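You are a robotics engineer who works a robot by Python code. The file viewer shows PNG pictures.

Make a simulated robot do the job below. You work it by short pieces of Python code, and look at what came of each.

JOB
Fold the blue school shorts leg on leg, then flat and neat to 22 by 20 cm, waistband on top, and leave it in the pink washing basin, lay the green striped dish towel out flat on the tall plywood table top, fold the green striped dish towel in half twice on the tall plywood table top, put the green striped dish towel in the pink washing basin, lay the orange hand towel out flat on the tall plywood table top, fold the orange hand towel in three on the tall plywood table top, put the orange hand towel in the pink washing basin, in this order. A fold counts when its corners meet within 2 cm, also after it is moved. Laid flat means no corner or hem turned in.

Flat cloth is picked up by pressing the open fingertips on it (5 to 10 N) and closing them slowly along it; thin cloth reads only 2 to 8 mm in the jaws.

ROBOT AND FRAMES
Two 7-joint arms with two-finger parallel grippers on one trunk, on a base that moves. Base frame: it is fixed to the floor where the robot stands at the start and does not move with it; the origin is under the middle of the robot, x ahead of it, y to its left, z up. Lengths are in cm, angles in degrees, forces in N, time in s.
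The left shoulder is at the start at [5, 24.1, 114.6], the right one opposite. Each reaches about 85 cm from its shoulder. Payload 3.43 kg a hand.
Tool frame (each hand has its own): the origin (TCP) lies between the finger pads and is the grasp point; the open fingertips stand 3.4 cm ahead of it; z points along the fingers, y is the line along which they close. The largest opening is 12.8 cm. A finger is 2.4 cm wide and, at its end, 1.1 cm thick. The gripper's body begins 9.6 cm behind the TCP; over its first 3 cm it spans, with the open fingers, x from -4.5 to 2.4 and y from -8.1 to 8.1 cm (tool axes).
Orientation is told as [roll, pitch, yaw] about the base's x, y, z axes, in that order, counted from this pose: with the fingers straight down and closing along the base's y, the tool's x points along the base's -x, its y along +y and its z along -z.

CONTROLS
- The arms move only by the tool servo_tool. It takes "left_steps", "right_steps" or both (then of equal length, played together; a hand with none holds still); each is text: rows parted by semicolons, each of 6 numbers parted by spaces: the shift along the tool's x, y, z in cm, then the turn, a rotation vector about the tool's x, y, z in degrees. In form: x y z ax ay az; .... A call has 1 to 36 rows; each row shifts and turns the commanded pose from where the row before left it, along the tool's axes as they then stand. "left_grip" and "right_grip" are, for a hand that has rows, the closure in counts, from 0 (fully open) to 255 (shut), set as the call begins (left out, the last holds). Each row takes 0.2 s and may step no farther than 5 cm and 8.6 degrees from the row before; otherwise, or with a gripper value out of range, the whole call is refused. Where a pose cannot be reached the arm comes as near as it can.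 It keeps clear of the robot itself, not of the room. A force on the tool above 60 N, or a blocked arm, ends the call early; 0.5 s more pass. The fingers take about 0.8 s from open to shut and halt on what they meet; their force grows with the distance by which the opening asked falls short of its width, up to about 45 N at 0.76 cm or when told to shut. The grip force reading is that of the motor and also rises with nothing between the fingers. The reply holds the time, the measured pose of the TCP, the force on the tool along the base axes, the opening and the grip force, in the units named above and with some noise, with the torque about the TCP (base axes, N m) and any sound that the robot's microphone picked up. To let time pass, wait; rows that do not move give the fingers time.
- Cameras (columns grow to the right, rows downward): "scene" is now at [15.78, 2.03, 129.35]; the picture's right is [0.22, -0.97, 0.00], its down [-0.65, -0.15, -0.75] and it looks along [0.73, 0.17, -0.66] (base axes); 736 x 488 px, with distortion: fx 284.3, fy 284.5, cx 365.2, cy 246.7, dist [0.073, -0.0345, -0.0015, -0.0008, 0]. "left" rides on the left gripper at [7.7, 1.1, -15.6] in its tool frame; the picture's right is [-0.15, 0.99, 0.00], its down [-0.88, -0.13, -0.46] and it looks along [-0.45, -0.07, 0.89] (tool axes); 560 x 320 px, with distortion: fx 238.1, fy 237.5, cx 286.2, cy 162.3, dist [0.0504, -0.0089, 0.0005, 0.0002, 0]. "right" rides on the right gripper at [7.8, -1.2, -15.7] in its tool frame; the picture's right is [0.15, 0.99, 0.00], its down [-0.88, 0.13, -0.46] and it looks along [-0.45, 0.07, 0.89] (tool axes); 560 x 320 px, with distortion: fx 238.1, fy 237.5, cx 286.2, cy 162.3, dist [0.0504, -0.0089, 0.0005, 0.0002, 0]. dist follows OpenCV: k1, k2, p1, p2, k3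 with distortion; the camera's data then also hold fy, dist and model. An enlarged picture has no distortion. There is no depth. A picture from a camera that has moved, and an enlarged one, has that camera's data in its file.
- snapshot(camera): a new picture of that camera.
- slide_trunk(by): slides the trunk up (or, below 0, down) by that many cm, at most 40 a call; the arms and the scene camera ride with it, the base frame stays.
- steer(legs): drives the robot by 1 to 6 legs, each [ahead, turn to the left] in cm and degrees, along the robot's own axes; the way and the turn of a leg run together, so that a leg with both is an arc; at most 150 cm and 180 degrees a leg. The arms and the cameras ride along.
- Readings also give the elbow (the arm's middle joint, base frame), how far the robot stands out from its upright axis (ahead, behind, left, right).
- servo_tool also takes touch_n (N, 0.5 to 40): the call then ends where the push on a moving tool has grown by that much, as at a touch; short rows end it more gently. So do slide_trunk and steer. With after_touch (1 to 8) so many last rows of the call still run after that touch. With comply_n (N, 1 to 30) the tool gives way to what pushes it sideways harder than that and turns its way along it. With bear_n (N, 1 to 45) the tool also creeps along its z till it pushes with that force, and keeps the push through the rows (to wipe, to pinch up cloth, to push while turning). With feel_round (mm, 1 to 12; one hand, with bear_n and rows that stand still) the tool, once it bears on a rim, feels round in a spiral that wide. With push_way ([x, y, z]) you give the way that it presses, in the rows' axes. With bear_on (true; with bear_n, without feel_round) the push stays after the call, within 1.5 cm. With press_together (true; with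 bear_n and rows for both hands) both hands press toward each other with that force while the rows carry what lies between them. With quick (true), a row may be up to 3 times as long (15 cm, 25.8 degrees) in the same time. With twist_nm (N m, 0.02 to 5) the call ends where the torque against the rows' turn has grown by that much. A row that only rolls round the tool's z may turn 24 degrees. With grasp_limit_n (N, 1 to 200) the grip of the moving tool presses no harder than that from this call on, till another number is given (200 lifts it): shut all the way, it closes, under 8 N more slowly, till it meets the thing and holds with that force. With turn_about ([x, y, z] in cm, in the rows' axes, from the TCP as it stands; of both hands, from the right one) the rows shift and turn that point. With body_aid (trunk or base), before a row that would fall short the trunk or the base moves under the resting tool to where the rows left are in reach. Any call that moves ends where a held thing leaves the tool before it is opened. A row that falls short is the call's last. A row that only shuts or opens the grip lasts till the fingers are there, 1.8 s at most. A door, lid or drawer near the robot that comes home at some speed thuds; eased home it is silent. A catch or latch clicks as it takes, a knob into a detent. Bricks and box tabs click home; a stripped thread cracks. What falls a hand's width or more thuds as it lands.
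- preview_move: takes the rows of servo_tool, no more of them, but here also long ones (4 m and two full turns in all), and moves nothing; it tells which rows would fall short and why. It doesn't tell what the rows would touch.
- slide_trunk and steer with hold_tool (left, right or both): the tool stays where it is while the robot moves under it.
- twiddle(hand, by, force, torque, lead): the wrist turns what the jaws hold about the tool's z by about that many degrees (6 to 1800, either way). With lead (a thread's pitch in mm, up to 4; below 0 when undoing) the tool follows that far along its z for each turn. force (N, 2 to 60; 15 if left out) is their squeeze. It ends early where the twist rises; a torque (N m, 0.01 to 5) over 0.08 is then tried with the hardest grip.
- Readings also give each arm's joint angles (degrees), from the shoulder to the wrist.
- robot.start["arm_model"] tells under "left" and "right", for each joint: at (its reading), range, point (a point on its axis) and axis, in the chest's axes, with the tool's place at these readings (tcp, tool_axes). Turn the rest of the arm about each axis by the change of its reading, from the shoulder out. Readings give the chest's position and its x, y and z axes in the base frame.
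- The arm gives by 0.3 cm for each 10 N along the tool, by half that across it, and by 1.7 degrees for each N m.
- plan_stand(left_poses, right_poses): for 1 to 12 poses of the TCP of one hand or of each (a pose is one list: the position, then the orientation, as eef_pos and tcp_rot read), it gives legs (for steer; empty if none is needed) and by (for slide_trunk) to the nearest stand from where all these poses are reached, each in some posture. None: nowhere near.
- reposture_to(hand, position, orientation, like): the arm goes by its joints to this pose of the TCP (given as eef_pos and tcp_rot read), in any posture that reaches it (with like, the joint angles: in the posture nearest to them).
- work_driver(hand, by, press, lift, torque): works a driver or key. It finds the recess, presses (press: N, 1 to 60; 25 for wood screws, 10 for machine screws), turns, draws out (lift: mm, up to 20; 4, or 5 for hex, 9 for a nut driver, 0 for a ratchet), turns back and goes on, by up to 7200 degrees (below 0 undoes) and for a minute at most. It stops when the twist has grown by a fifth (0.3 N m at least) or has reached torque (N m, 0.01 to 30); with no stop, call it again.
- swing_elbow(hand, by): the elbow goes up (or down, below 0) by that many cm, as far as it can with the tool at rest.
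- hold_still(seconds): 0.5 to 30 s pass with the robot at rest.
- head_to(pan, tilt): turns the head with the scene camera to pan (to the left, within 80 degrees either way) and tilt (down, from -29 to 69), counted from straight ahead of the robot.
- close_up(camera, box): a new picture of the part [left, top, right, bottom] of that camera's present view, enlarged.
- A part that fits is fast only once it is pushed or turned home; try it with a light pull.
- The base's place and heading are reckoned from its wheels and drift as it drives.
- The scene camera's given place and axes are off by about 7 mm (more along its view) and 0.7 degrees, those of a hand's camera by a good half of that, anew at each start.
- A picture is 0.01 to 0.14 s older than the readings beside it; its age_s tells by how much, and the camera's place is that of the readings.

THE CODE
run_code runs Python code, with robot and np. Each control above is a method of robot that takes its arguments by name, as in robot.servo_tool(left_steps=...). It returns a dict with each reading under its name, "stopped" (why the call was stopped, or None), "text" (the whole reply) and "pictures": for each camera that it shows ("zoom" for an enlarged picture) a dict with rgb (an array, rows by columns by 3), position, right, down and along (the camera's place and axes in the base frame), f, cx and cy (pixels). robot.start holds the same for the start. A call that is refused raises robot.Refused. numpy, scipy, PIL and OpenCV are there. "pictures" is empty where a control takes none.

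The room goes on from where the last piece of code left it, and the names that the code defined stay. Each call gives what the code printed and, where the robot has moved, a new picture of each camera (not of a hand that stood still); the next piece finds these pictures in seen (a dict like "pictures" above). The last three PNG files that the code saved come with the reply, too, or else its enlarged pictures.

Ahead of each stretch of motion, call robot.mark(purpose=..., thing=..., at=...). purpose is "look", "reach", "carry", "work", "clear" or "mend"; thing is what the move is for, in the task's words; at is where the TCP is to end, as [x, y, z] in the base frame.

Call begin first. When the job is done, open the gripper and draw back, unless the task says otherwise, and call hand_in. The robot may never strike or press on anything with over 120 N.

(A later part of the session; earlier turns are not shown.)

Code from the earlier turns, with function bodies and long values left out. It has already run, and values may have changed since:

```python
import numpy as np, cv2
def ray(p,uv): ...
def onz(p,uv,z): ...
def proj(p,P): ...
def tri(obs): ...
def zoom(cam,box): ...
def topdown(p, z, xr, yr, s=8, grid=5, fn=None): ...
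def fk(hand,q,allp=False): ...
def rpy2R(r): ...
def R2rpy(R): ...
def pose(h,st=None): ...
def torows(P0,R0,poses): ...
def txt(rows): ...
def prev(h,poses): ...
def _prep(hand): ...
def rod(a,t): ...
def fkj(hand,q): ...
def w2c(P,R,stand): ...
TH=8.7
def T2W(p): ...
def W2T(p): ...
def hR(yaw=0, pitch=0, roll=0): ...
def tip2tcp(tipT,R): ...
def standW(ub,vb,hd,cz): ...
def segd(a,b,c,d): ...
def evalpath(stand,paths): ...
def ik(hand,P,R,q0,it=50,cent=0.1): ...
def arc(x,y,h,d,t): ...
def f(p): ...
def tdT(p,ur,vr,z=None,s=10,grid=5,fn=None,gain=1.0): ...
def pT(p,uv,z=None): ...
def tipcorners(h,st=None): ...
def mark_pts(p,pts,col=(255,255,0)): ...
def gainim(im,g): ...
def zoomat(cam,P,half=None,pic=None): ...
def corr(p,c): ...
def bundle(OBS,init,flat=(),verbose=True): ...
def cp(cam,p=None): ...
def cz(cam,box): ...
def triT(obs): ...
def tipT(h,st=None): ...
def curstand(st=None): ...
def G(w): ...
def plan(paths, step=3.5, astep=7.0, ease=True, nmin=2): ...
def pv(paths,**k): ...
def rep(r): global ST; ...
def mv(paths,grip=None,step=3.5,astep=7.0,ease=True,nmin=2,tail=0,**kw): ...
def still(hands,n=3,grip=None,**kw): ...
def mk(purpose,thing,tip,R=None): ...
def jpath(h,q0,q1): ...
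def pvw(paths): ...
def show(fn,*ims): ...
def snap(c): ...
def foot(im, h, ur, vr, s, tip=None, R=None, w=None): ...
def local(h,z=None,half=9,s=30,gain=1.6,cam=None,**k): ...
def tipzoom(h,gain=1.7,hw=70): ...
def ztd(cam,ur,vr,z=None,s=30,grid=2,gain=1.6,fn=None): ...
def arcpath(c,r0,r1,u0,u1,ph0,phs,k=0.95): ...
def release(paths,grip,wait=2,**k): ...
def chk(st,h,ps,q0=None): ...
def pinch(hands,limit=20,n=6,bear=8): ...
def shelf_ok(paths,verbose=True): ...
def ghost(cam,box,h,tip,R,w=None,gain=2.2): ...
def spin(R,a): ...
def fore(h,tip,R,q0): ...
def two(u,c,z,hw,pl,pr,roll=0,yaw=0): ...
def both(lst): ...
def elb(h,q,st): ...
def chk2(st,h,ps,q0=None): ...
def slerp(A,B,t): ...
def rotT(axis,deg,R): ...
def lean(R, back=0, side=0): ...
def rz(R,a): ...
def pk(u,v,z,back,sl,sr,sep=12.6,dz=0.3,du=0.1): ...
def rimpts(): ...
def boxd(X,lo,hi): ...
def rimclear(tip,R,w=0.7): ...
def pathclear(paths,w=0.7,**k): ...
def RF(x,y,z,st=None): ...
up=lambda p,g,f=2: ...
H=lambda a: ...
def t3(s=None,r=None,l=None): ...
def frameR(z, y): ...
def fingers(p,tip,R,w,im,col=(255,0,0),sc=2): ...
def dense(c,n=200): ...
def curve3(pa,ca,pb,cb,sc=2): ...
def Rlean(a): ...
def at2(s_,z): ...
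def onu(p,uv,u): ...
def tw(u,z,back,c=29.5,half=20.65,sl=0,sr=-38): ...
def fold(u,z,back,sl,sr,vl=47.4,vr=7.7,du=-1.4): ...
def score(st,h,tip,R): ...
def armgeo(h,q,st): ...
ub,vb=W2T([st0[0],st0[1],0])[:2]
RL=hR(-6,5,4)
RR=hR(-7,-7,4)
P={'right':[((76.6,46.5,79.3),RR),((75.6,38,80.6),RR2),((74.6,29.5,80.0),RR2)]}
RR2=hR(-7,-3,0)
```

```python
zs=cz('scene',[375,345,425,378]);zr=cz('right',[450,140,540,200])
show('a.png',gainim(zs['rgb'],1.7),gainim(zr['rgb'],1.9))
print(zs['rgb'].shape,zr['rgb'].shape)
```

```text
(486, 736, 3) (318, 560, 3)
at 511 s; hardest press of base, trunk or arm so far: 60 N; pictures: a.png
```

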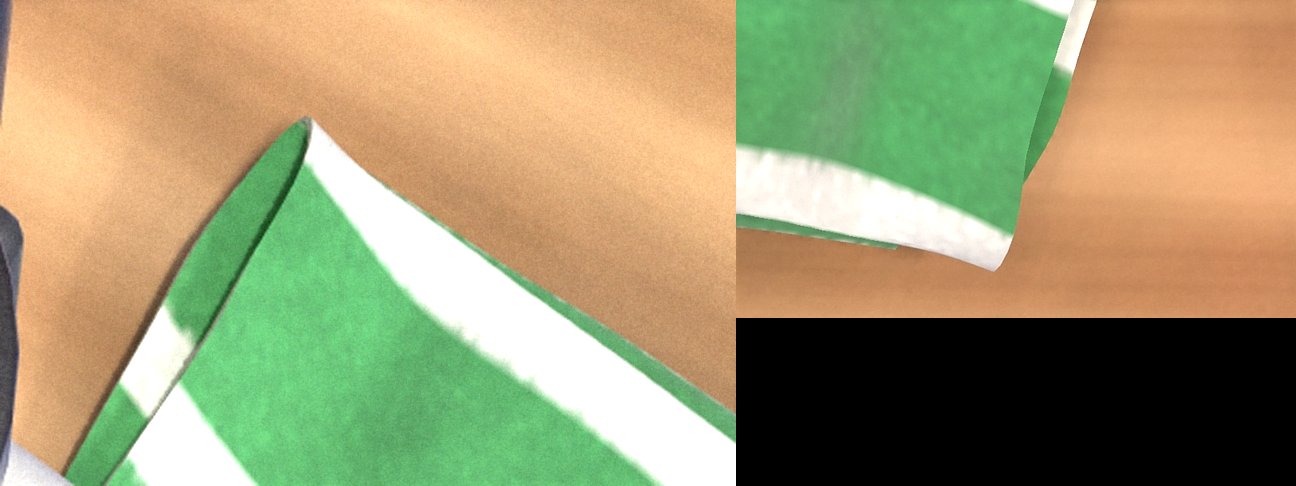

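```python
print('upper',triT([(zs,(308,118)),(zr,(996-736,270))]))
print('top-layer stripe',triT([(zs,(303,165)),(zr,(1013-736,236))]))
for z in (76.2,76.6,77):print('lower',z,pT(zr,(898-736,248),z),pT(zs,(375,178),z))
```

```text
upper (array([78.45, 46.21, 77.76]), array([0.02, 0.02]))
top-layer stripe (array([77.59, 45.91, 78.1 ]), array([0.01, 0.01]))
lower 76.2 [[78.9  45.78 76.2 ]] [[78.93 45.16 76.2 ]]
lower 76.6 [[78.68 45.42 76.6 ]] [[78.72 45.11 76.6 ]]
lower 77 [[78.47 45.06 77.  ]] [[78.51 45.05 77.  ]]
at 511 s; hardest press of base, trunk or arm so far: 60 N; pictures: none, as the robot has not moved
```

```python
def pk2(u,v,z,back,sl,sr,sep=16.2,yaw=0,dz=0):
    c,s_=np.cos(np.radians(yaw)),np.sin(np.radians(yaw))
    return ((u,v,z),rz(lean(hR(90),back,sl),yaw)),((u+sep*s_,v-sep*c,z+dz),rz(lean(hR(-90),back,sr),yaw))
for sr in (-12,-16,-20):
    hv=pk2(63.8,44.3,83,6,0,sr,yaw=-9)
    P={'left':[((64.7,48.8,79.5),RL),((64.3,47.5,84),slerp(RL,hv[0][1],.4)),hv[0]],'right':[((74.5,27.6,79.8),RR2),((69,26.5,84.5),slerp(RR2,hv[1][1],.4)),hv[1]]}
    print(sr,pv(P))
st=curstand()
seq=[pk2(63.8,44.3,76.4,6,0,-16,yaw=-9),pk2(68,45,90,20,0,-16,yaw=-7),pk2(74,52,99,28,0,-18,yaw=-4),pk2(86,78,99,38,0,-20),pk2(90.5,81.5,91,42,0,-22),pk2(85,81.5,85.5,38,2,-20),pk2(80.3,81.5,80.6,32,3,-18)]
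for hd in (25,30):
  for czz in (120.7,):
    st=standW(ub,vb,hd,czz);print(hd,czz)
    chk2(st,'left',[a for a,b in seq],[69,22,-101,109,-121,80,-30]);chk2(st,'right',[b for a,b in seq],[73,46,-102,112,-107,72,10])
print([(rimclear(*a),rimclear(*b)) for a,b in seq])
```

```text
-12 15 rows: right hand would fall short: row 11, 12, 13, 14, 15 (row 11: joint 4 at its end (1 is at the shoulder); short by 0.4 cm and 2.0 degrees; the last pose is in reach with the trunk moved by -30.0 cm; with body_aid the robot looks for a place from which the rows are in reach)
-16 15 rows: right hand would fall short: row 11, 12, 13, 14, 15 (row 11: joint 4 at its end (1 is at the shoulder); short by 1.0 cm and 6.0 degrees; the last pose is in reach with the trunk moved by -35.0 cm; with body_aid the robot looks for a place from which the rows are in reach)
-20 16 rows: right hand would fall short: row 11, 12, 13, 14, 15, 16 (row 11: joint 4 at its end (1 is at the shoulder); short by 0.6 cm and 3.0 degrees; no clear posture reaches the last pose from here; it does with the base -10.0 cm ahead and 0.0 to the left; it does with the tool turned by [-11.0, 10.0, 2.0] degrees about the base axes; with body_aid the robot looks for a place from which the rows are in reach)
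25 120.7
   l [63.8 44.3 76.4] err 0.0/0.0 [  71   18 -104  110 -120   75  -26] elbow [ 50.  72. 110.] wrist [ 61.  45. 103.]
   l [68 45 90] err 0.0/0.0 [  88   23  -99  124 -116   76  -17] elbow [ 50.  75. 119.] wrist [ 59.  46. 115.]
   l [74 52 99] err 0.0/0.0 [  98   34  -94  121 -109   73  -28] elbow [ 45.  78. 124.] wrist [ 61.  53. 123.]
   l [86 78 99] err 0.0/0.0 [ 89  47 -89  82 -99  53 -77] elbow [ 40.  81. 120.] wrist [ 69.  78. 120.]
   l [90.5 81.5 91. ] err 0.0/0.0 [ 78  39 -86  64 -97  40 -90] elbow [ 43.  79. 115.] wrist [ 72.  82. 111.]
   l [85.  81.5 85.5] err 0.0/0.0 [ 71  45 -85  70 -97  40 -92] elbow [ 39.  81. 113.] wrist [ 68.  82. 107.]
   l [80.3 81.5 80.6] err 0.0/0.0 [ 67  48 -85  72 -97  42 -93] elbow [ 37.  81. 112.] wrist [ 66.  83. 103.]
   r [61.3 28.3 76.4] err 0.0/0.0 [  49   50 -103  141 -157   77   43] elbow [ 72.  -4. 106.] wrist [ 57.  21. 102.]
   r [66.  28.9 90. ] err 2.8/8.4 [  66   35  -86  144 -128  107   43] elbow [ 77.   5. 110.] wrist [ 56.  23. 114.]
   r [72.9 35.8 99. ] err 0.0/0.0 [ 105   36 -101  144 -117   87   45] elbow [ 78.   5. 127.] wrist [ 60.  28. 122.]
   r [86.  61.8 99. ] err 0.0/0.0 [  99    0 -105   81 -122   69   20] elbow [ 75.  24. 125.] wrist [ 70.  53. 119.]
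   r [90.5 65.3 91. ] err 0.0/0.0 [  88   -6 -110   64 -133   58   18] elbow [ 74.  27. 119.] wrist [ 74.  55. 110.]
   r [85.  65.3 85.5] err 0.0/0.0 [  82  -10 -111   64 -134   61   23] elbow [ 72.  28. 116.] wrist [ 69.  56. 105.]
   r [80.3 65.3 80.6] err 0.0/0.0 [  76  -13 -109   61 -133   62   23] elbow [ 71.  29. 113.] wrist [ 67.  57. 102.]
30 120.7
   l [63.8 44.3 76.4] err 0.0/0.0 [  71   13 -104  106 -119   75  -30] elbow [ 48.  71. 110.] wrist [ 61.  45. 103.]
   l [68 45 90] err 0.0/0.0 [  88   18  -99  120 -115   75  -21] elbow [ 48.  74. 119.] wrist [ 59.  46. 115.]
   l [74 52 99] err 0.0/0.0 [  97   28  -94  116 -108   71  -32] elbow [ 44.  77. 124.] wrist [ 61.  53. 123.]
   l [86 78 99] err 0.0/0.0 [ 89  38 -88  75 -97  53 -80] elbow [ 39.  80. 120.] wrist [ 69.  78. 120.]
   l [90.5 81.5 91. ] err 0.0/0.0 [ 78  29 -85  55 -94  41 -96] elbow [ 43.  77. 115.] wrist [ 72.  82. 111.]
   l [85.  81.5 85.5] err 0.0/0.0 [ 72  36 -85  63 -95  41 -96] elbow [ 39.  79. 113.] wrist [ 68.  82. 107.]
   l [80.3 81.5 80.6] err 0.0/0.0 [ 68  39 -85  65 -95  44 -97] elbow [ 37.  79. 111.] wrist [ 66.  83. 103.]
   r [61.3 28.3 76.4] err 0.0/0.0 [  45   54 -103  144 -161   78   46] elbow [ 74.  -4. 106.] wrist [ 57.  21. 102.]
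   r [66.  28.9 90. ] err 3.7/11.3 [  62   36  -82  144 -127  112   46] elbow [ 78.   8. 109.] wrist [ 56.  23. 114.]
   r [72.9 35.8 99. ] err 0.9/2.7 [  74   37  -71  144 -122  112   35] elbow [ 80.   8. 114.] wrist [ 60.  28. 122.]
   r [86.  61.8 99. ] err 0.0/0.0 [  97    8 -102   87 -125   74   22] elbow [ 78.  24. 124.] wrist [ 70.  53. 119.]
   r [90.5 65.3 91. ] err 0.0/0.0 [  90    1 -111   71 -134   60   23] elbow [ 76.  27. 120.] wrist [ 74.  55. 110.]
   r [85.  65.3 85.5] err 0.0/0.0 [  85   -3 -112   71 -135   63   28] elbow [ 75.  29. 117.] wrist [ 69.  56. 105.]
   r [80.3 65.3 80.6] err 0.0/0.0 [  79   -7 -111   68 -133   64   29] elbow [ 73.  30. 114.] wrist [ 67.  57. 102.]
[(np.float64(12.2), np.float64(29.0)), (np.float64(14.0), np.float64(29.7)), (np.float64(15.6), np.float64(26.6)), (np.float64(19.3), np.float64(14.1)), (np.float64(11.4), np.float64(7.8)), (np.float64(8.3), np.float64(4.3)), (np.float64(3.4), np.float64(2.3))]
at 511 s; hardest press of base, trunk or arm so far: 60 N; pictures: scene
```

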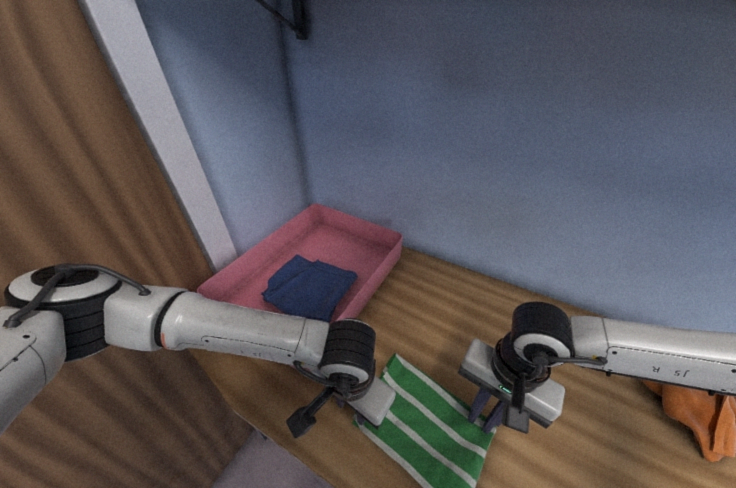

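```python
seq=[pk2(63.8,44.3,83,6,0,-14,yaw=-9),pk2(63.8,44.3,76.4,6,0,-14,yaw=-9),pk2(68,44.5,84,12,0,-14,yaw=-8),pk2(72,45,91,18,0,-14,yaw=-7),pk2(76,48,99,24,0,-16,yaw=-8)]
for hd in (0,8,15):
    st=standW(ub,vb,hd,120.7);print(hd)
    chk2(st,'left',[a for a,b in seq],[69,22,-101,109,-121,80,-30]);chk2(st,'right',[b for a,b in seq],[73,46,-102,112,-107,72,10])
```

```text
0
   l [63.8 44.3 83. ] err 0.0/0.0 [  74   48 -100  137 -119   82   -7] elbow [ 60.  74. 114.] wrist [ 61.  45. 110.]
   l [63.8 44.3 76.4] err 0.0/0.0 [  64   46 -103  130 -131   78   -9] elbow [ 59.  74. 110.] wrist [ 61.  45. 103.]
   l [68.  44.5 84. ] err 0.0/0.0 [  75   49  -99  135 -123   81   -8] elbow [ 60.  75. 115.] wrist [ 62.  45. 110.]
   l [72 45 91] err 0.0/0.0 [  88   51  -97  136 -115   82   -9] elbow [ 60.  76. 120.] wrist [ 64.  46. 117.]
   l [76 48 99] err 0.0/0.0 [  99   58  -93  135 -106   81  -20] elbow [ 56.  78. 123.] wrist [ 65.  50. 124.]
   r [61.3 28.3 83. ] err 0.0/0.0 [  74   24 -104  132 -126   76   31] elbow [ 66.  -6. 112.] wrist [ 58.  22. 109.]
   r [61.3 28.3 76.4] err 0.0/0.0 [  65   25 -107  125 -137   72   27] elbow [ 64.  -7. 108.] wrist [ 58.  22. 102.]
   r [65.7 28.5 84. ] err 0.0/0.0 [  78   24 -104  129 -128   76   28] elbow [ 67.  -6. 114.] wrist [ 59.  23. 110.]
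   r [70.  28.9 91. ] err 0.0/0.0 [  91   23 -101  129 -119   76   26] elbow [ 68.  -6. 121.] wrist [ 61.  23. 116.]
   r [73.7 32.  99. ] err 0.0/0.0 [ 104   18  -98  124 -110   75   25] elbow [ 68.  -3. 128.] wrist [ 62.  26. 123.]
8
   l [63.8 44.3 83. ] err 0.0/0.0 [  77   38 -101  130 -116   81  -12] elbow [ 57.  74. 115.] wrist [ 61.  45. 110.]
   l [63.8 44.3 76.4] err 0.0/0.0 [  68   37 -104  124 -127   77  -14] elbow [ 56.  74. 110.] wrist [ 61.  45. 103.]
   l [68.  44.5 84. ] err 0.0/0.0 [  79   39 -101  128 -120   79  -13] elbow [ 57.  74. 115.] wrist [ 62.  45. 110.]
   l [72 45 91] err 0.0/0.0 [  90   40  -98  129 -113   79  -13] elbow [ 57.  75. 120.] wrist [ 64.  46. 117.]
   l [76 48 99] err 0.0/0.0 [ 100   47  -94  128 -105   78  -23] elbow [ 54.  78. 124.] wrist [ 65.  50. 124.]
   r [61.3 28.3 83. ] err 0.0/0.0 [  73   31 -104  138 -130   78   37] elbow [ 70.  -5. 112.] wrist [ 58.  22. 109.]
   r [61.3 28.3 76.4] err 0.0/0.0 [  62   32 -107  130 -142   74   33] elbow [ 68.  -6. 107.] wrist [ 58.  22. 102.]
   r [65.7 28.5 84. ] err 0.0/0.0 [  76   31 -104  135 -131   79   34] elbow [ 70.  -5. 114.] wrist [ 59.  23. 110.]
   r [70.  28.9 91. ] err 0.0/0.0 [  90   31 -102  136 -121   79   32] elbow [ 71.  -5. 121.] wrist [ 61.  23. 116.]
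   r [73.7 32.  99. ] err 0.0/0.0 [ 105   26  -99  131 -110   78   31] elbow [ 71.  -2. 128.] wrist [ 62.  26. 123.]
15
   l [63.8 44.3 83. ] err 0.0/0.0 [  79   30 -101  124 -114   80  -17] elbow [ 55.  74. 115.] wrist [ 61.  45. 110.]
   l [63.8 44.3 76.4] err 0.0/0.0 [  70   29 -105  118 -123   76  -18] elbow [ 54.  73. 111.] wrist [ 61.  45. 103.]
   l [68.  44.5 84. ] err 0.0/0.0 [  80   30 -101  122 -117   77  -17] elbow [ 55.  74. 116.] wrist [ 62.  45. 110.]
   l [72 45 91] err 0.0/0.0 [  90   32  -99  123 -112   77  -17] elbow [ 55.  74. 121.] wrist [ 64.  46. 117.]
   l [76 48 99] err 0.0/0.0 [ 100   38  -95  121 -104   76  -27] elbow [ 52.  77. 125.] wrist [ 65.  50. 124.]
   r [61.3 28.3 83. ] err 0.0/0.0 [  71   38 -105  143 -134   81   43] elbow [ 72.  -4. 112.] wrist [ 58.  22. 109.]
   r [61.3 28.3 76.4] err 0.0/0.0 [  59   38 -107  135 -146   76   38] elbow [ 70.  -5. 107.] wrist [ 58.  22. 102.]
   r [65.7 28.5 84. ] err 0.0/0.0 [  74   38 -104  140 -135   81   38] elbow [ 73.  -4. 113.] wrist [ 59.  23. 110.]
   r [70.  28.9 91. ] err 0.0/0.0 [  90   38 -102  141 -123   82   37] elbow [ 74.  -4. 120.] wrist [ 61.  23. 116.]
   r [73.7 32.  99. ] err 0.0/0.0 [ 106   33 -100  137 -111   81   36] elbow [ 74.  -1. 128.] wrist [ 62.  26. 123.]
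at 511 s; hardest press of base, trunk or arm so far: 60 N; pictures: none, as the robot has not moved
```

```python
def rotpose(ps,a):
    tip,R=ps;c,s_=np.cos(np.radians(a)),np.sin(np.radians(a));d=np.array(tip[:2])-[ub,vb]
    return ((ub+c*d[0]-s_*d[1],vb+s_*d[0]+c*d[1],tip[2]),rz(R,a))
hv=pk2(63.6,44.3,83,6,0,-15,yaw=-9)
pre=[rotpose(x,17) for x in hv];print([np.round(p[0],1) for p in pre])
P={'left':[((64.7,48.8,79.5),RL),((62,50.5,83),slerp(RL,pre[0][1],.4)),pre[0]],'right':[((74.5,27.6,79.8),RR2),((69,30.5,83.5),slerp(RR2,pre[1][1],.4)),pre[1]]}
print(pv(P),pathclear(P,w=4.2))
mk('clear','green striped dish towel',*hv[0])
```

```text
[array([57.7, 52.4, 83. ]), array([60. , 36.4, 83. ])]
17 rows: every row is in reach {'left': [np.float64(6.6), np.float64(6.3), np.float64(6.3), np.float64(6.5), np.float64(7.0), np.float64(7.5), np.float64(7.9), np.float64(8.4), np.float64(8.9), np.float64(9.2), np.float64(9.1), np.float64(8.8), np.float64(8.5), np.float64(8.2), np.float64(8.1), np.float64(8.0), np.float64(7.9)], 'right': [np.float64(24.7), np.float64(25.4), np.float64(25.8), np.float64(26.0), np.float64(25.9), np.float64(25.5), np.float64(25.1), np.float64(24.8), np.float64(24.4), np.float64(24.1), np.float64(23.7), np.float64(23.3), np.float64(22.9), np.float64(22.5), np.float64(22.2), np.float64(21.8), np.float64(21.7)]}
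at 511 s; hardest press of base, trunk or arm so far: 60 N; pictures: scene
```

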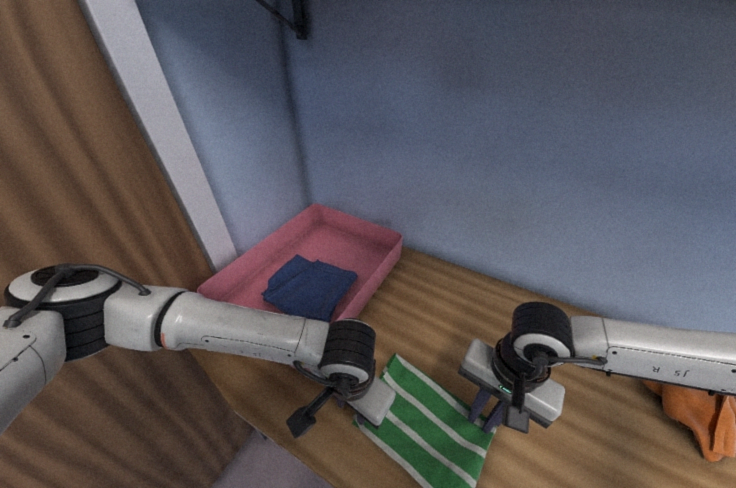

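```python
mv(P,step=3,astep=8)
gsA=snap('scene')
a=ztd('scene',(56,84),(20,54),z=76.8,s=24,gain=1.7)
mk('reach','green striped dish towel',*hv[0])
rep(robot.steer(legs=[[0,-17]]))
print(curstand()[2]-TH)
show('a.png',a)
show('b.png',ztd('left',(54,82),(22,52),z=76.4,s=24,gain=1.9),ztd('right',(54,82),(22,52),z=76.4,s=24,gain=1.9))
show('c.png',up(snap('left'),1.6))
```

```text
t=514.8 stop=None
  L tip [57.77 52.52 82.84] w=3.62 gf=0.1 F=[-0.4  0.2  0. ] q=[  59   39  -83  130 -122   94  -19]
  R tip [59.99 36.53 82.87] w=1.48 gf=0.0 F=[-0.3 -1.5 -0.4] q=[  62   33  -95  138 -134   85   32]
  * left joints allow a turn about the tool's z of: [170.0, -210.0]
  * right joints allow a turn about the tool's z of: [180.0, -270.0]
  * hardest press of base, trunk or arm so far: 60 N
  * stops so far: 2
t=516.2 stop=None
  L tip [63.66 44.47 82.84] w=3.62 gf=0.2 F=[-0.4  1.5  0. ] q=[  59   39  -83  130 -122   94  -19]
  R tip [61.14 28.52 82.88] w=1.48 gf=0.0 F=[-0.3 -1.9  0.1] q=[  62   33  -95  138 -134   84   32]
  * hardest press of base, trunk or arm so far: 60 N
  * stops so far: 2
8.104063843374117
at 516 s; hardest press of base, trunk or arm so far: 60 N; pictures: scene, right, left, a.png, b.png, c.png
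```

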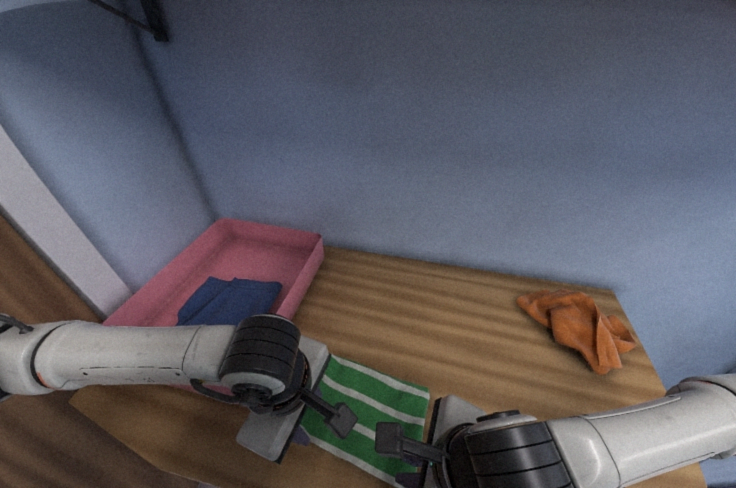

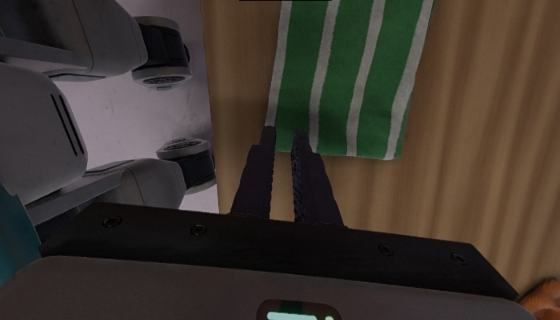

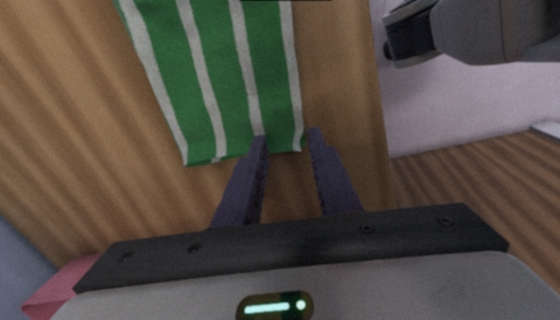

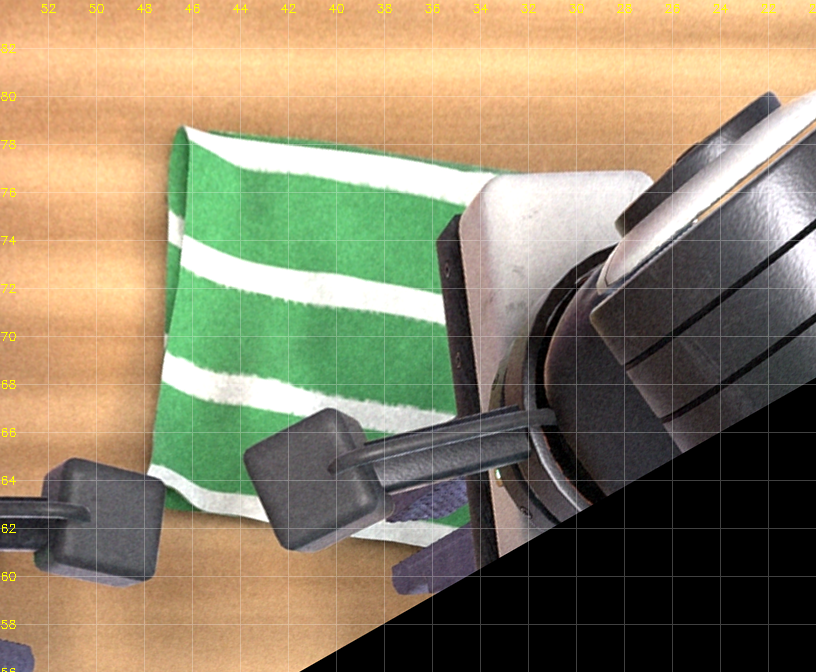

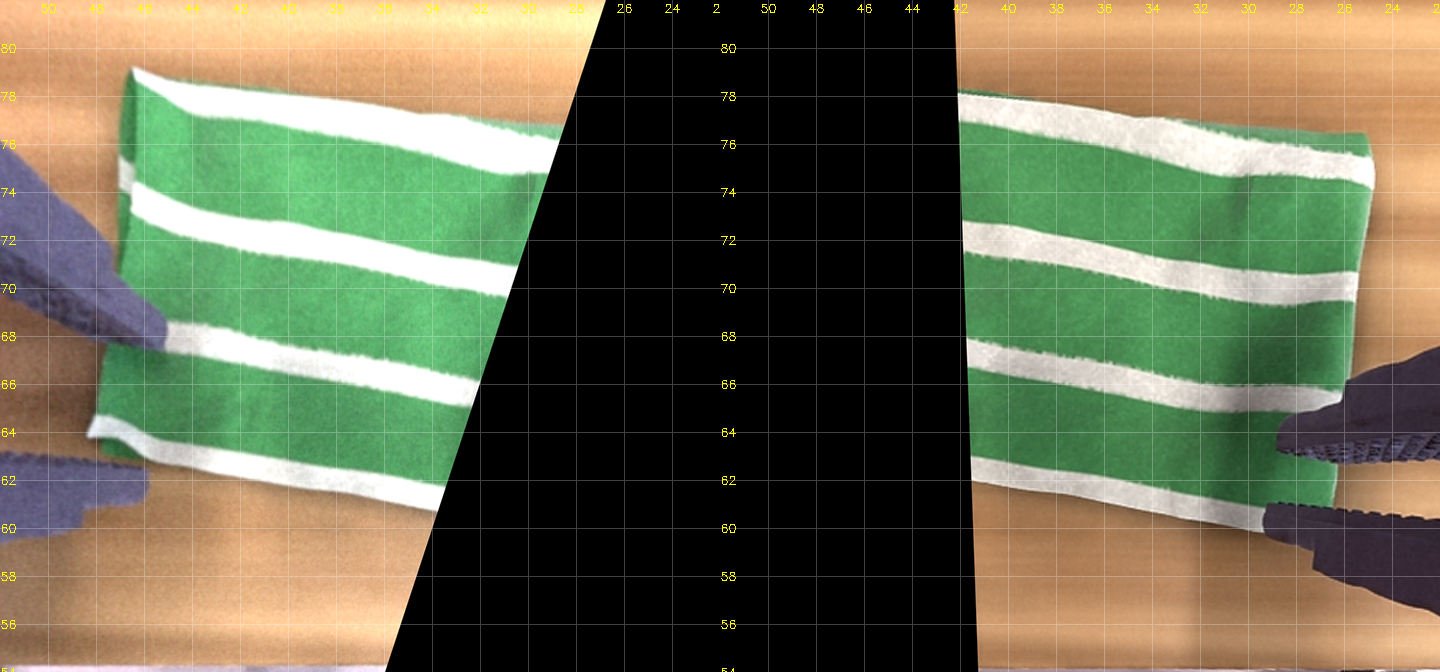

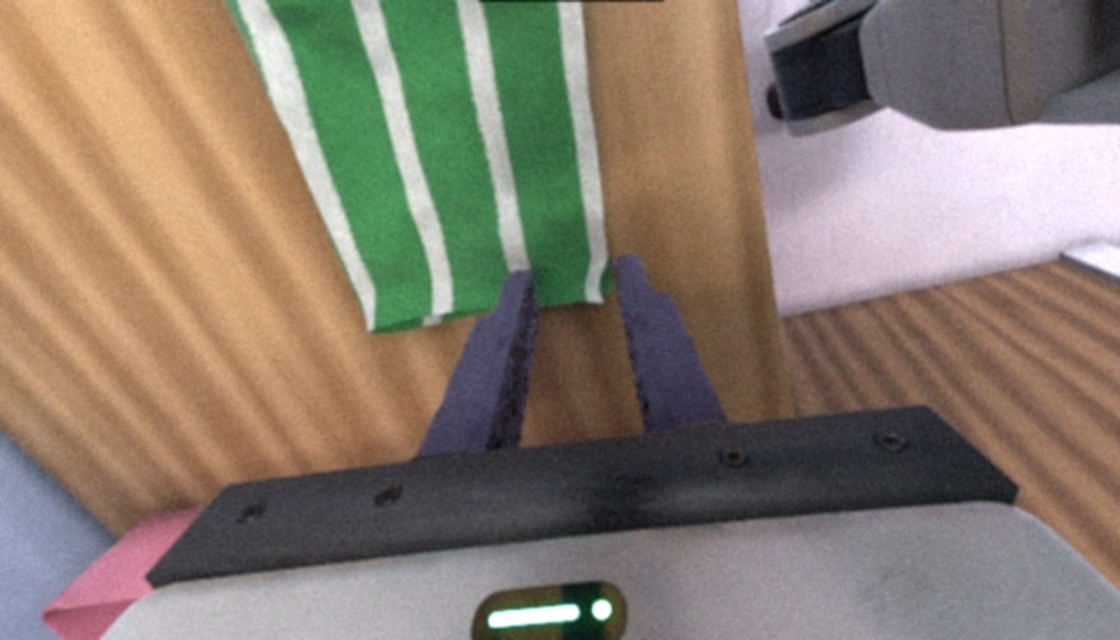

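```python
rep(robot.hold_still(seconds=1.0))
zl=cz('left',[270,115,325,165])
show('a.png',gainim(zl['rgb'],1.9))
show('b.png',ztd('left',(58,70),(39,51),z=76.5,s=55,gain=1.9,grid=1))
```

```text
t=517.2 stop=None
  L tip [63.65 44.45 82.84] w=3.62 gf=0.0 F=[-0.4  1.6 -0.1] q=[  59   39  -83  130 -122   94  -19]
  R tip [61.13 28.5  82.88] w=1.48 gf=0.0 F=[-0.3 -1.9  0.1] q=[  62   33  -95  138 -134   84   32]
  * hardest press of base, trunk or arm so far: 60 N
  * stops so far: 2
at 517 s; hardest press of base, trunk or arm so far: 60 N; pictures: scene, a.png, b.png
```

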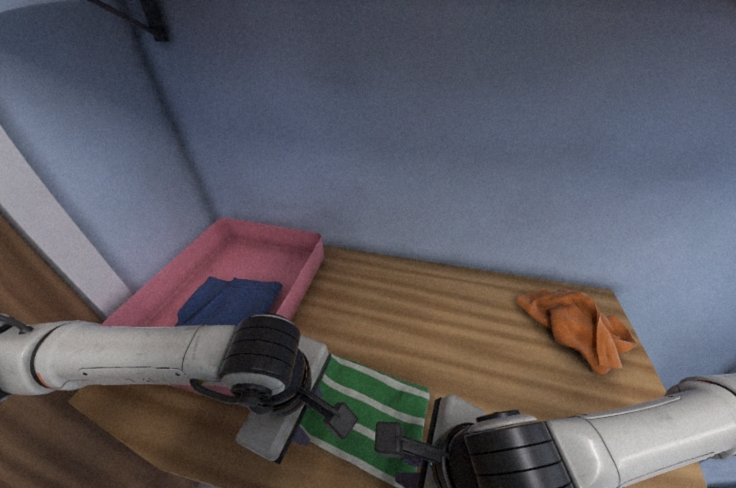

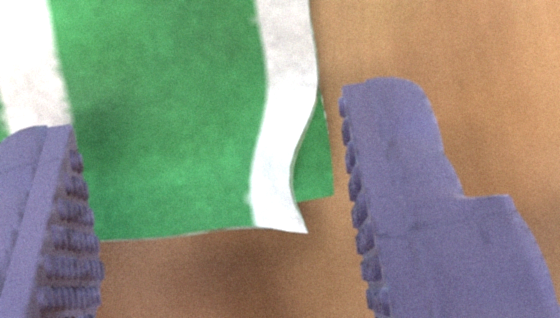

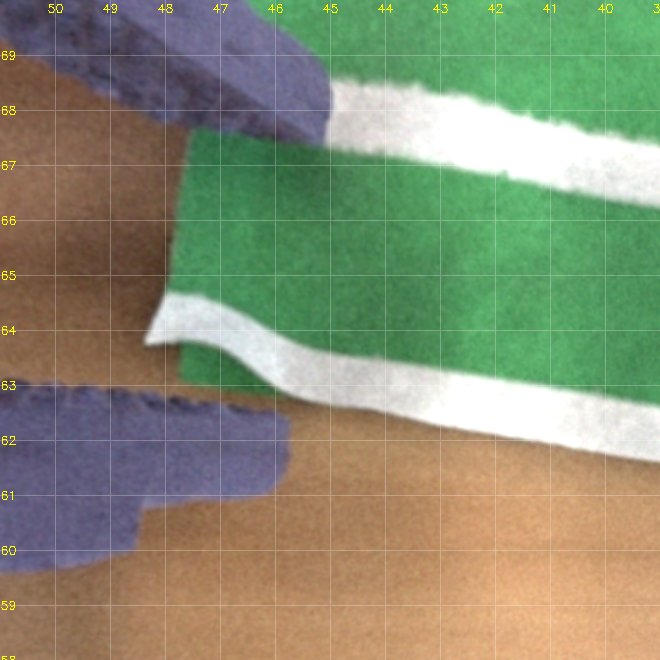

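```python
gp=pk2(64.3,44.3,77.9,5.8,0,-14,yaw=-9,sep=16.5)
gp=(gp[0],((61.35,28.1,78.3),gp[1][1]))
mk('reach','green striped dish towel',*gp[0])
mv(both([gp]),grip={'left':4.4,'right':4.4},step=1.8)
show('a.png',local('left',half=7,s=45,gain=1.8),local('right',half=7,s=45,gain=1.8))
show('b.png',tipzoom('left',1.7,70),tipzoom('right',1.9,70))
```

```text
t=518.4 stop=None
  L tip [64.33 44.33 77.87] w=4.42 gf=0.1 F=[-1.4  0.1 -0.7] q=[  54   38  -87  124 -129   88  -22]
  R tip [61.4  28.03 78.27] w=4.38 gf=0.1 F=[-0.5 -3.7  0. ] q=[  58   34 -100  133 -141   80   30]
  * left joints allow a turn about the tool's z of: [180.0, -230.0]
  * right joints allow a turn about the tool's z of: [180.0, -250.0]
  * hardest press of base, trunk or arm so far: 60 N
  * stops so far: 2
at 518 s; hardest press of base, trunk or arm so far: 60 N; pictures: scene, right, left, a.png, b.png
```

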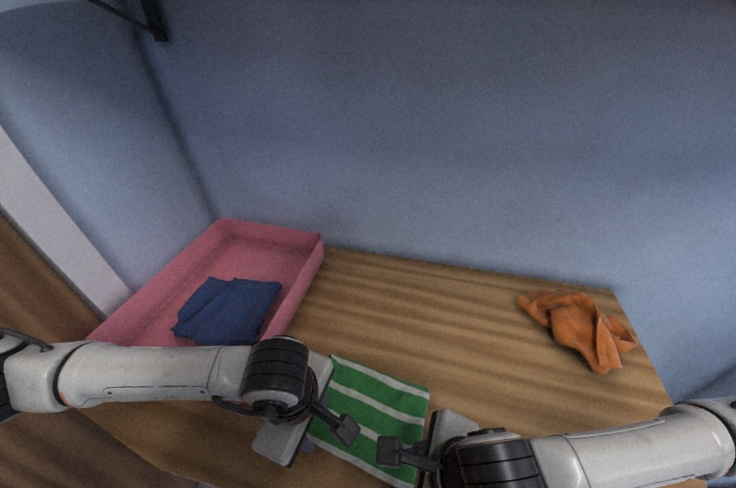

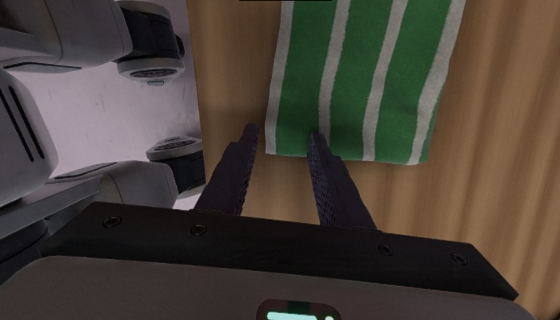

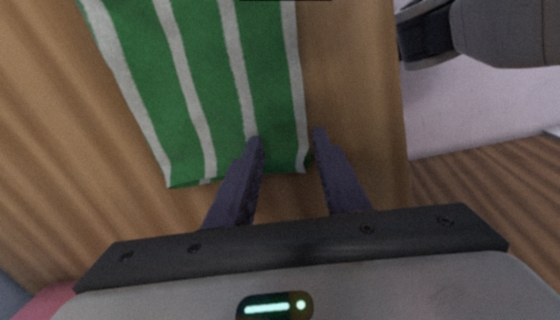

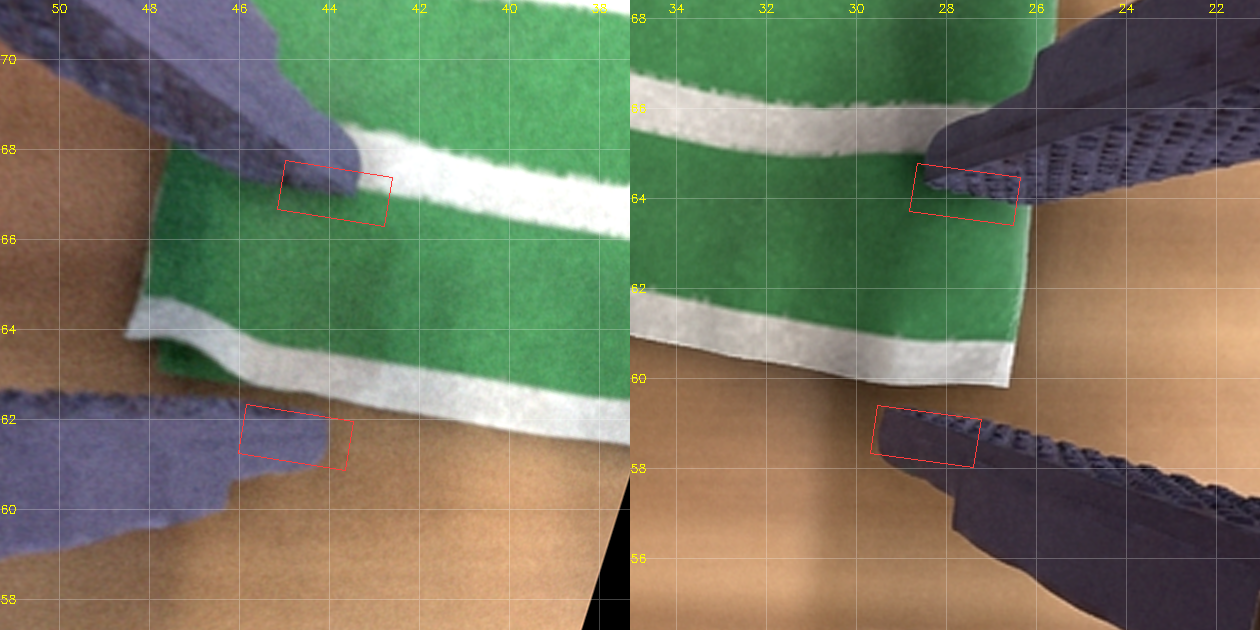

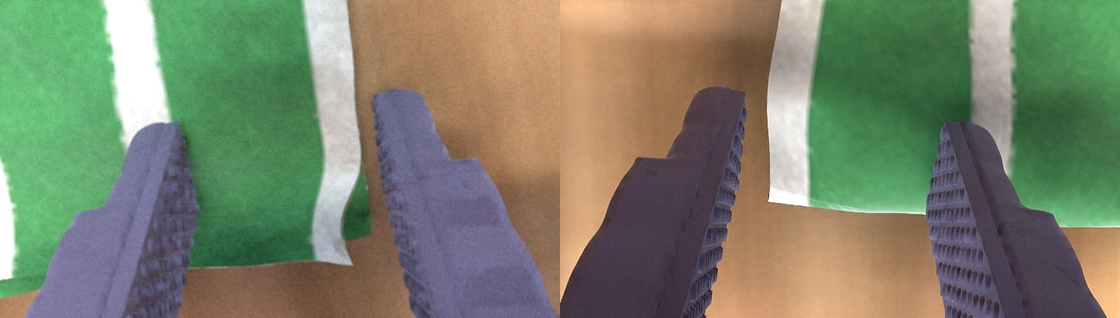

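```python
RL,RR=gp[0][1],gp[1][1]
mk('reach','green striped dish towel',(66,44.1,76.3),RL)
mv({'left':[((64.4,44.35,75.9),RL)],'right':[((61.55,27.5,76.2),RR)]},step=0.5,ease=False,touch_n=6)
still(['left','right'],n=4,bear_n=9)
rl=np.zeros((15,6));rl[:13,1]=-0.135;rr=-rl
rep(robot.servo_tool(left_steps=txt(rl),right_steps=txt(rr),left_grip=255,right_grip=255,bear_n=9,grasp_limit_n=7.5))
still(['left','right'],n=2,grip={'left':0,'right':0},grasp_limit_n=18)
show('b.png',tipzoom('left',1.7,55),tipzoom('right',1.9,55))
show('a.png',local('left',half=7,s=45,gain=1.8),local('right',half=7,s=45,gain=1.8))
```

```text
t=520.1 stop=stopped in row 5 (left hand): the force on the tool changed by as much as was asked; the commanded pose now lies on the row's line, as far along as the tool got
  L tip [64.41 44.34 76.37] w=4.42 gf=0.1 F=[-1.8  0.5  1.1] q=[  53   38  -88  122 -131   86  -22]
  R tip [61.51 27.66 76.61] w=4.38 gf=0.0 F=[-1.6 -3.7  0.3] q=[  56   35 -101  131 -142   77   28]
  * left joints allow a turn about the tool's z of: [180.0, -230.0]
  * right joints allow a turn about the tool's z of: [190.0, -250.0]
  * hardest press of base, trunk or arm so far: 60 N
  * stops so far: 2
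  * stopped in row 5 (left hand): the force on the tool changed by as much as was asked; the commanded pose now lies on the row's line, as far along as the tool got
t=521.0 stop=None
  L tip [64.41 44.34 76.35] w=4.40 gf=0.1 F=[-1.5  1.4  8.6] q=[  53   38  -88  122 -131   86  -23]
  R tip [61.49 27.68 76.59] w=4.35 gf=0.1 F=[-0.8 -4.8  8.1] q=[  56   35 -101  131 -142   77   28]
  * left joints allow a turn about the tool's z of: [180.0, -230.0]
  * right joints allow a turn about the tool's z of: [190.0, -250.0]
  * hardest press of base, trunk or arm so far: 60 N
  * stops so far: 2
t=524.3 stop=None
  L tip [66.24 43.97 76.32] w=1.15 gf=4.7 F=[-2.1  2.3  7.9] q=[  54   36  -87  119 -130   85  -24]
  R tip [63.37 27.61 76.45] w=0.68 gf=14.7 F=[-1.6 -3.1  5.9] q=[  57   36 -100  128 -140   74   24]
  * left joints allow a turn about the tool's z of: [180.0, -230.0]
  * right joints allow a turn about the tool's z of: [190.0, -240.0]
  * hardest press of base, trunk or arm so far: 60 N
  * stops so far: 2
t=525.4 stop=None
  L tip [66.39 43.99 76.34] w=0.38 gf=20.2 F=[0.3 2.5 8.2] q=[  54   36  -87  119 -130   85  -24]
  R tip [63.44 27.6  76.44] w=0.42 gf=19.3 F=[-1.7 -2.2  9.6] q=[  57   36 -100  128 -140   75   24]
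  * left joints allow a turn about the tool's z of: [180.0, -230.0]
  * right joints allow a turn about the tool's z of: [190.0, -240.0]
  * hardest press of base, trunk or arm so far: 60 N
  * stops so far: 2
at 525 s; hardest press of base, trunk or arm so far: 60 N; pictures: scene, right, left, b.png, a.png
```

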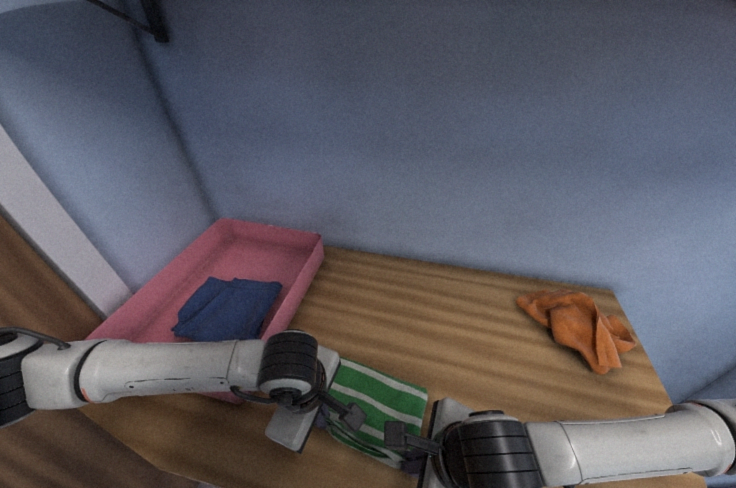

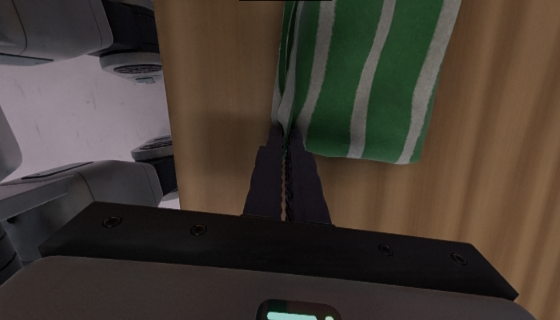

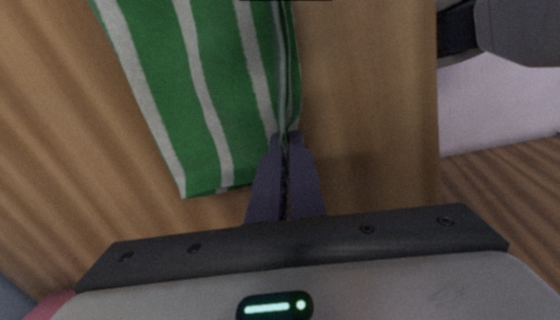

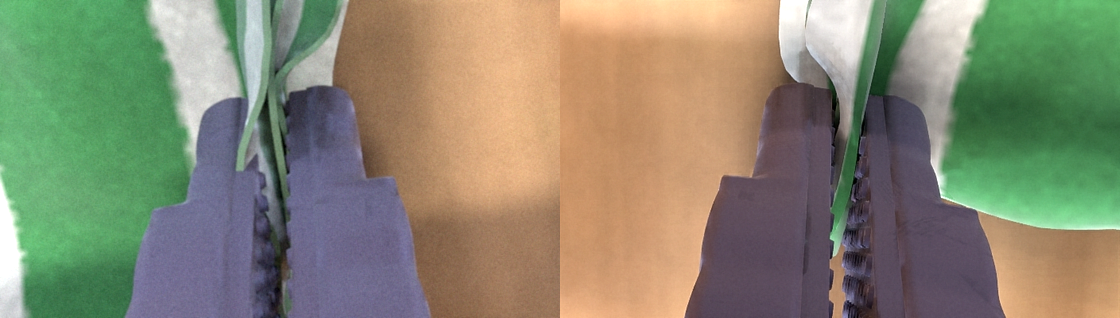

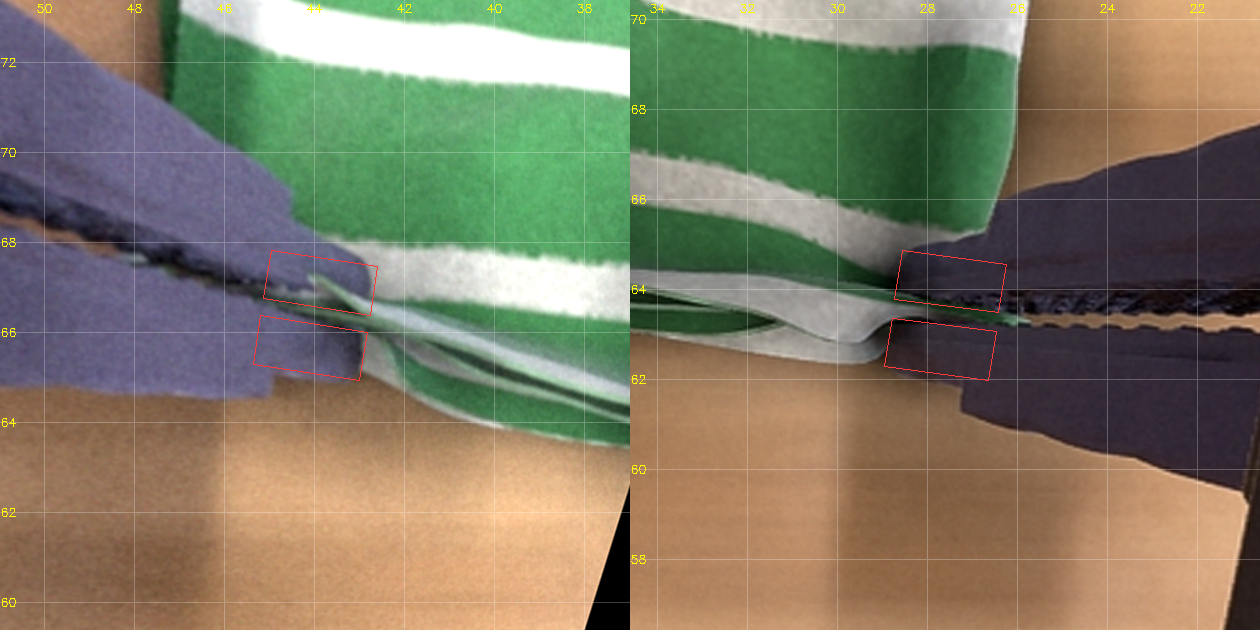

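```python
tl,tr=tipT('left'),tipT('right')
SEP=float(np.linalg.norm((tl-tr)[:2]));YAW=float(np.degrees(np.arctan2((tr-tl)[0],(tl-tr)[1])));print(SEP,YAW)
w1=pk2(67.6,43.8,80.5,10,0,-14,sep=SEP,yaw=YAW,dz=0.1)
mk('carry','green striped dish towel',(80.5,81,80.6),w1[0][1])
mv(both([w1]),step=1.5)
show('b.png',tipzoom('left',1.7,65),tipzoom('right',1.9,65))
show('a.png',gainim(zoom('scene',[290,340,440,488])['rgb'],1.8))
```

```text
16.653366026122168 -10.20329650667927
t=526.8 stop=None
  L tip [67.52 43.87 80.05] w=0.38 gf=19.8 F=[-1.5  1.  -1.1] q=[  57   38  -85  123 -128   87  -24]
  R tip [64.6  27.39 80.27] w=0.40 gf=17.6 F=[-0.6 -3.   0.2] q=[  60   35  -97  133 -140   82   28]
  * left joints allow a turn about the tool's z of: [180.0, -230.0]
  * right joints allow a turn about the tool's z of: [180.0, -250.0]
  * hardest press of base, trunk or arm so far: 60 N
  * stops so far: 2
at 527 s; hardest press of base, trunk or arm so far: 60 N; pictures: scene, right, left, b.png, a.png
```

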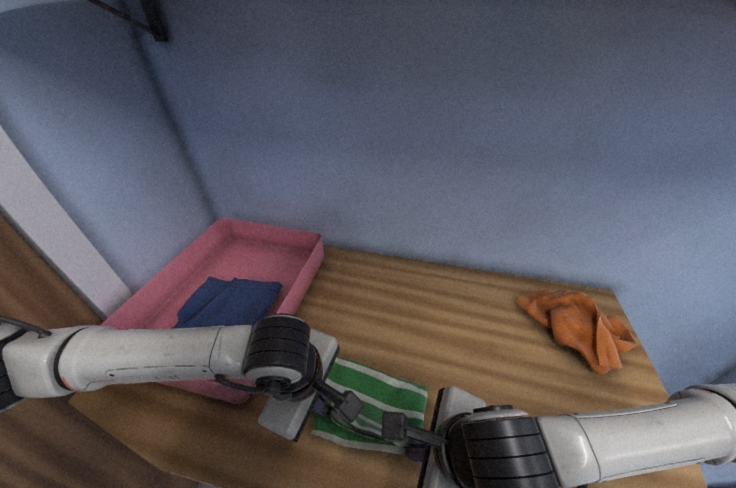

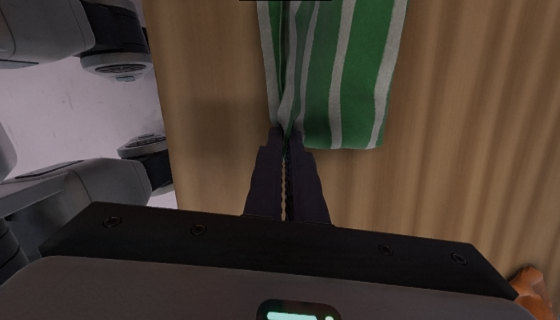

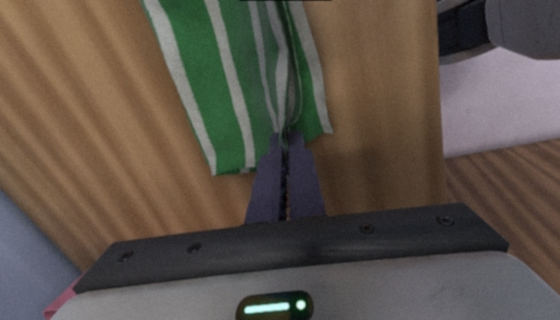

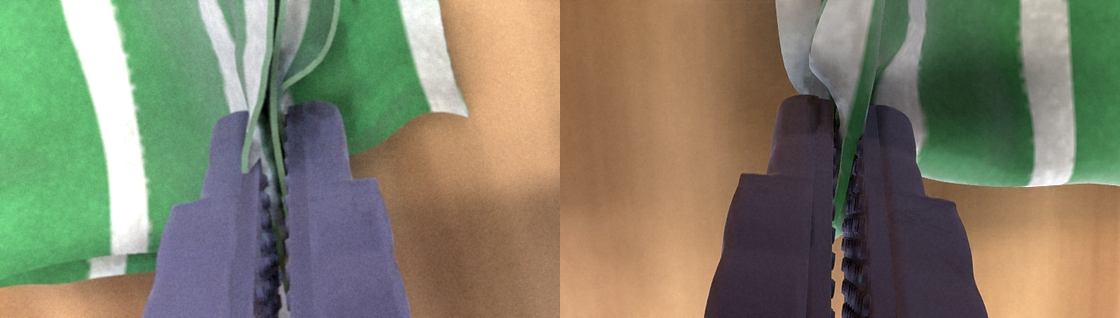

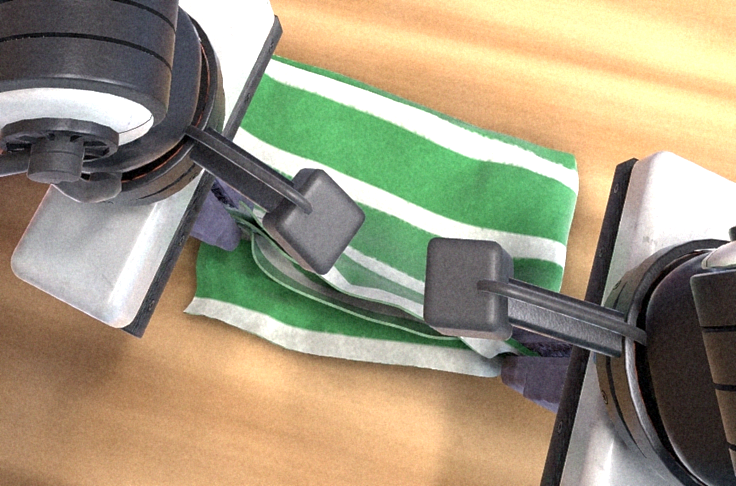

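```python
show('a.png',ztd('left',(58,72),(36,52),z=76.15,s=45,gain=1.9,grid=1))
show('b.png',ztd('scene',(56,82),(22,52),z=76.15,s=28,gain=1.7,grid=2))
zl=cz('left',[290,95,350,145]);zs=cz('scene',[305,410,355,450])
show('c.png',gainim(zs['rgb'],1.7),gainim(zl['rgb'],1.9))
```

```text
at 527 s; hardest press of base, trunk or arm so far: 60 N; pictures: a.png, b.png, c.png
```

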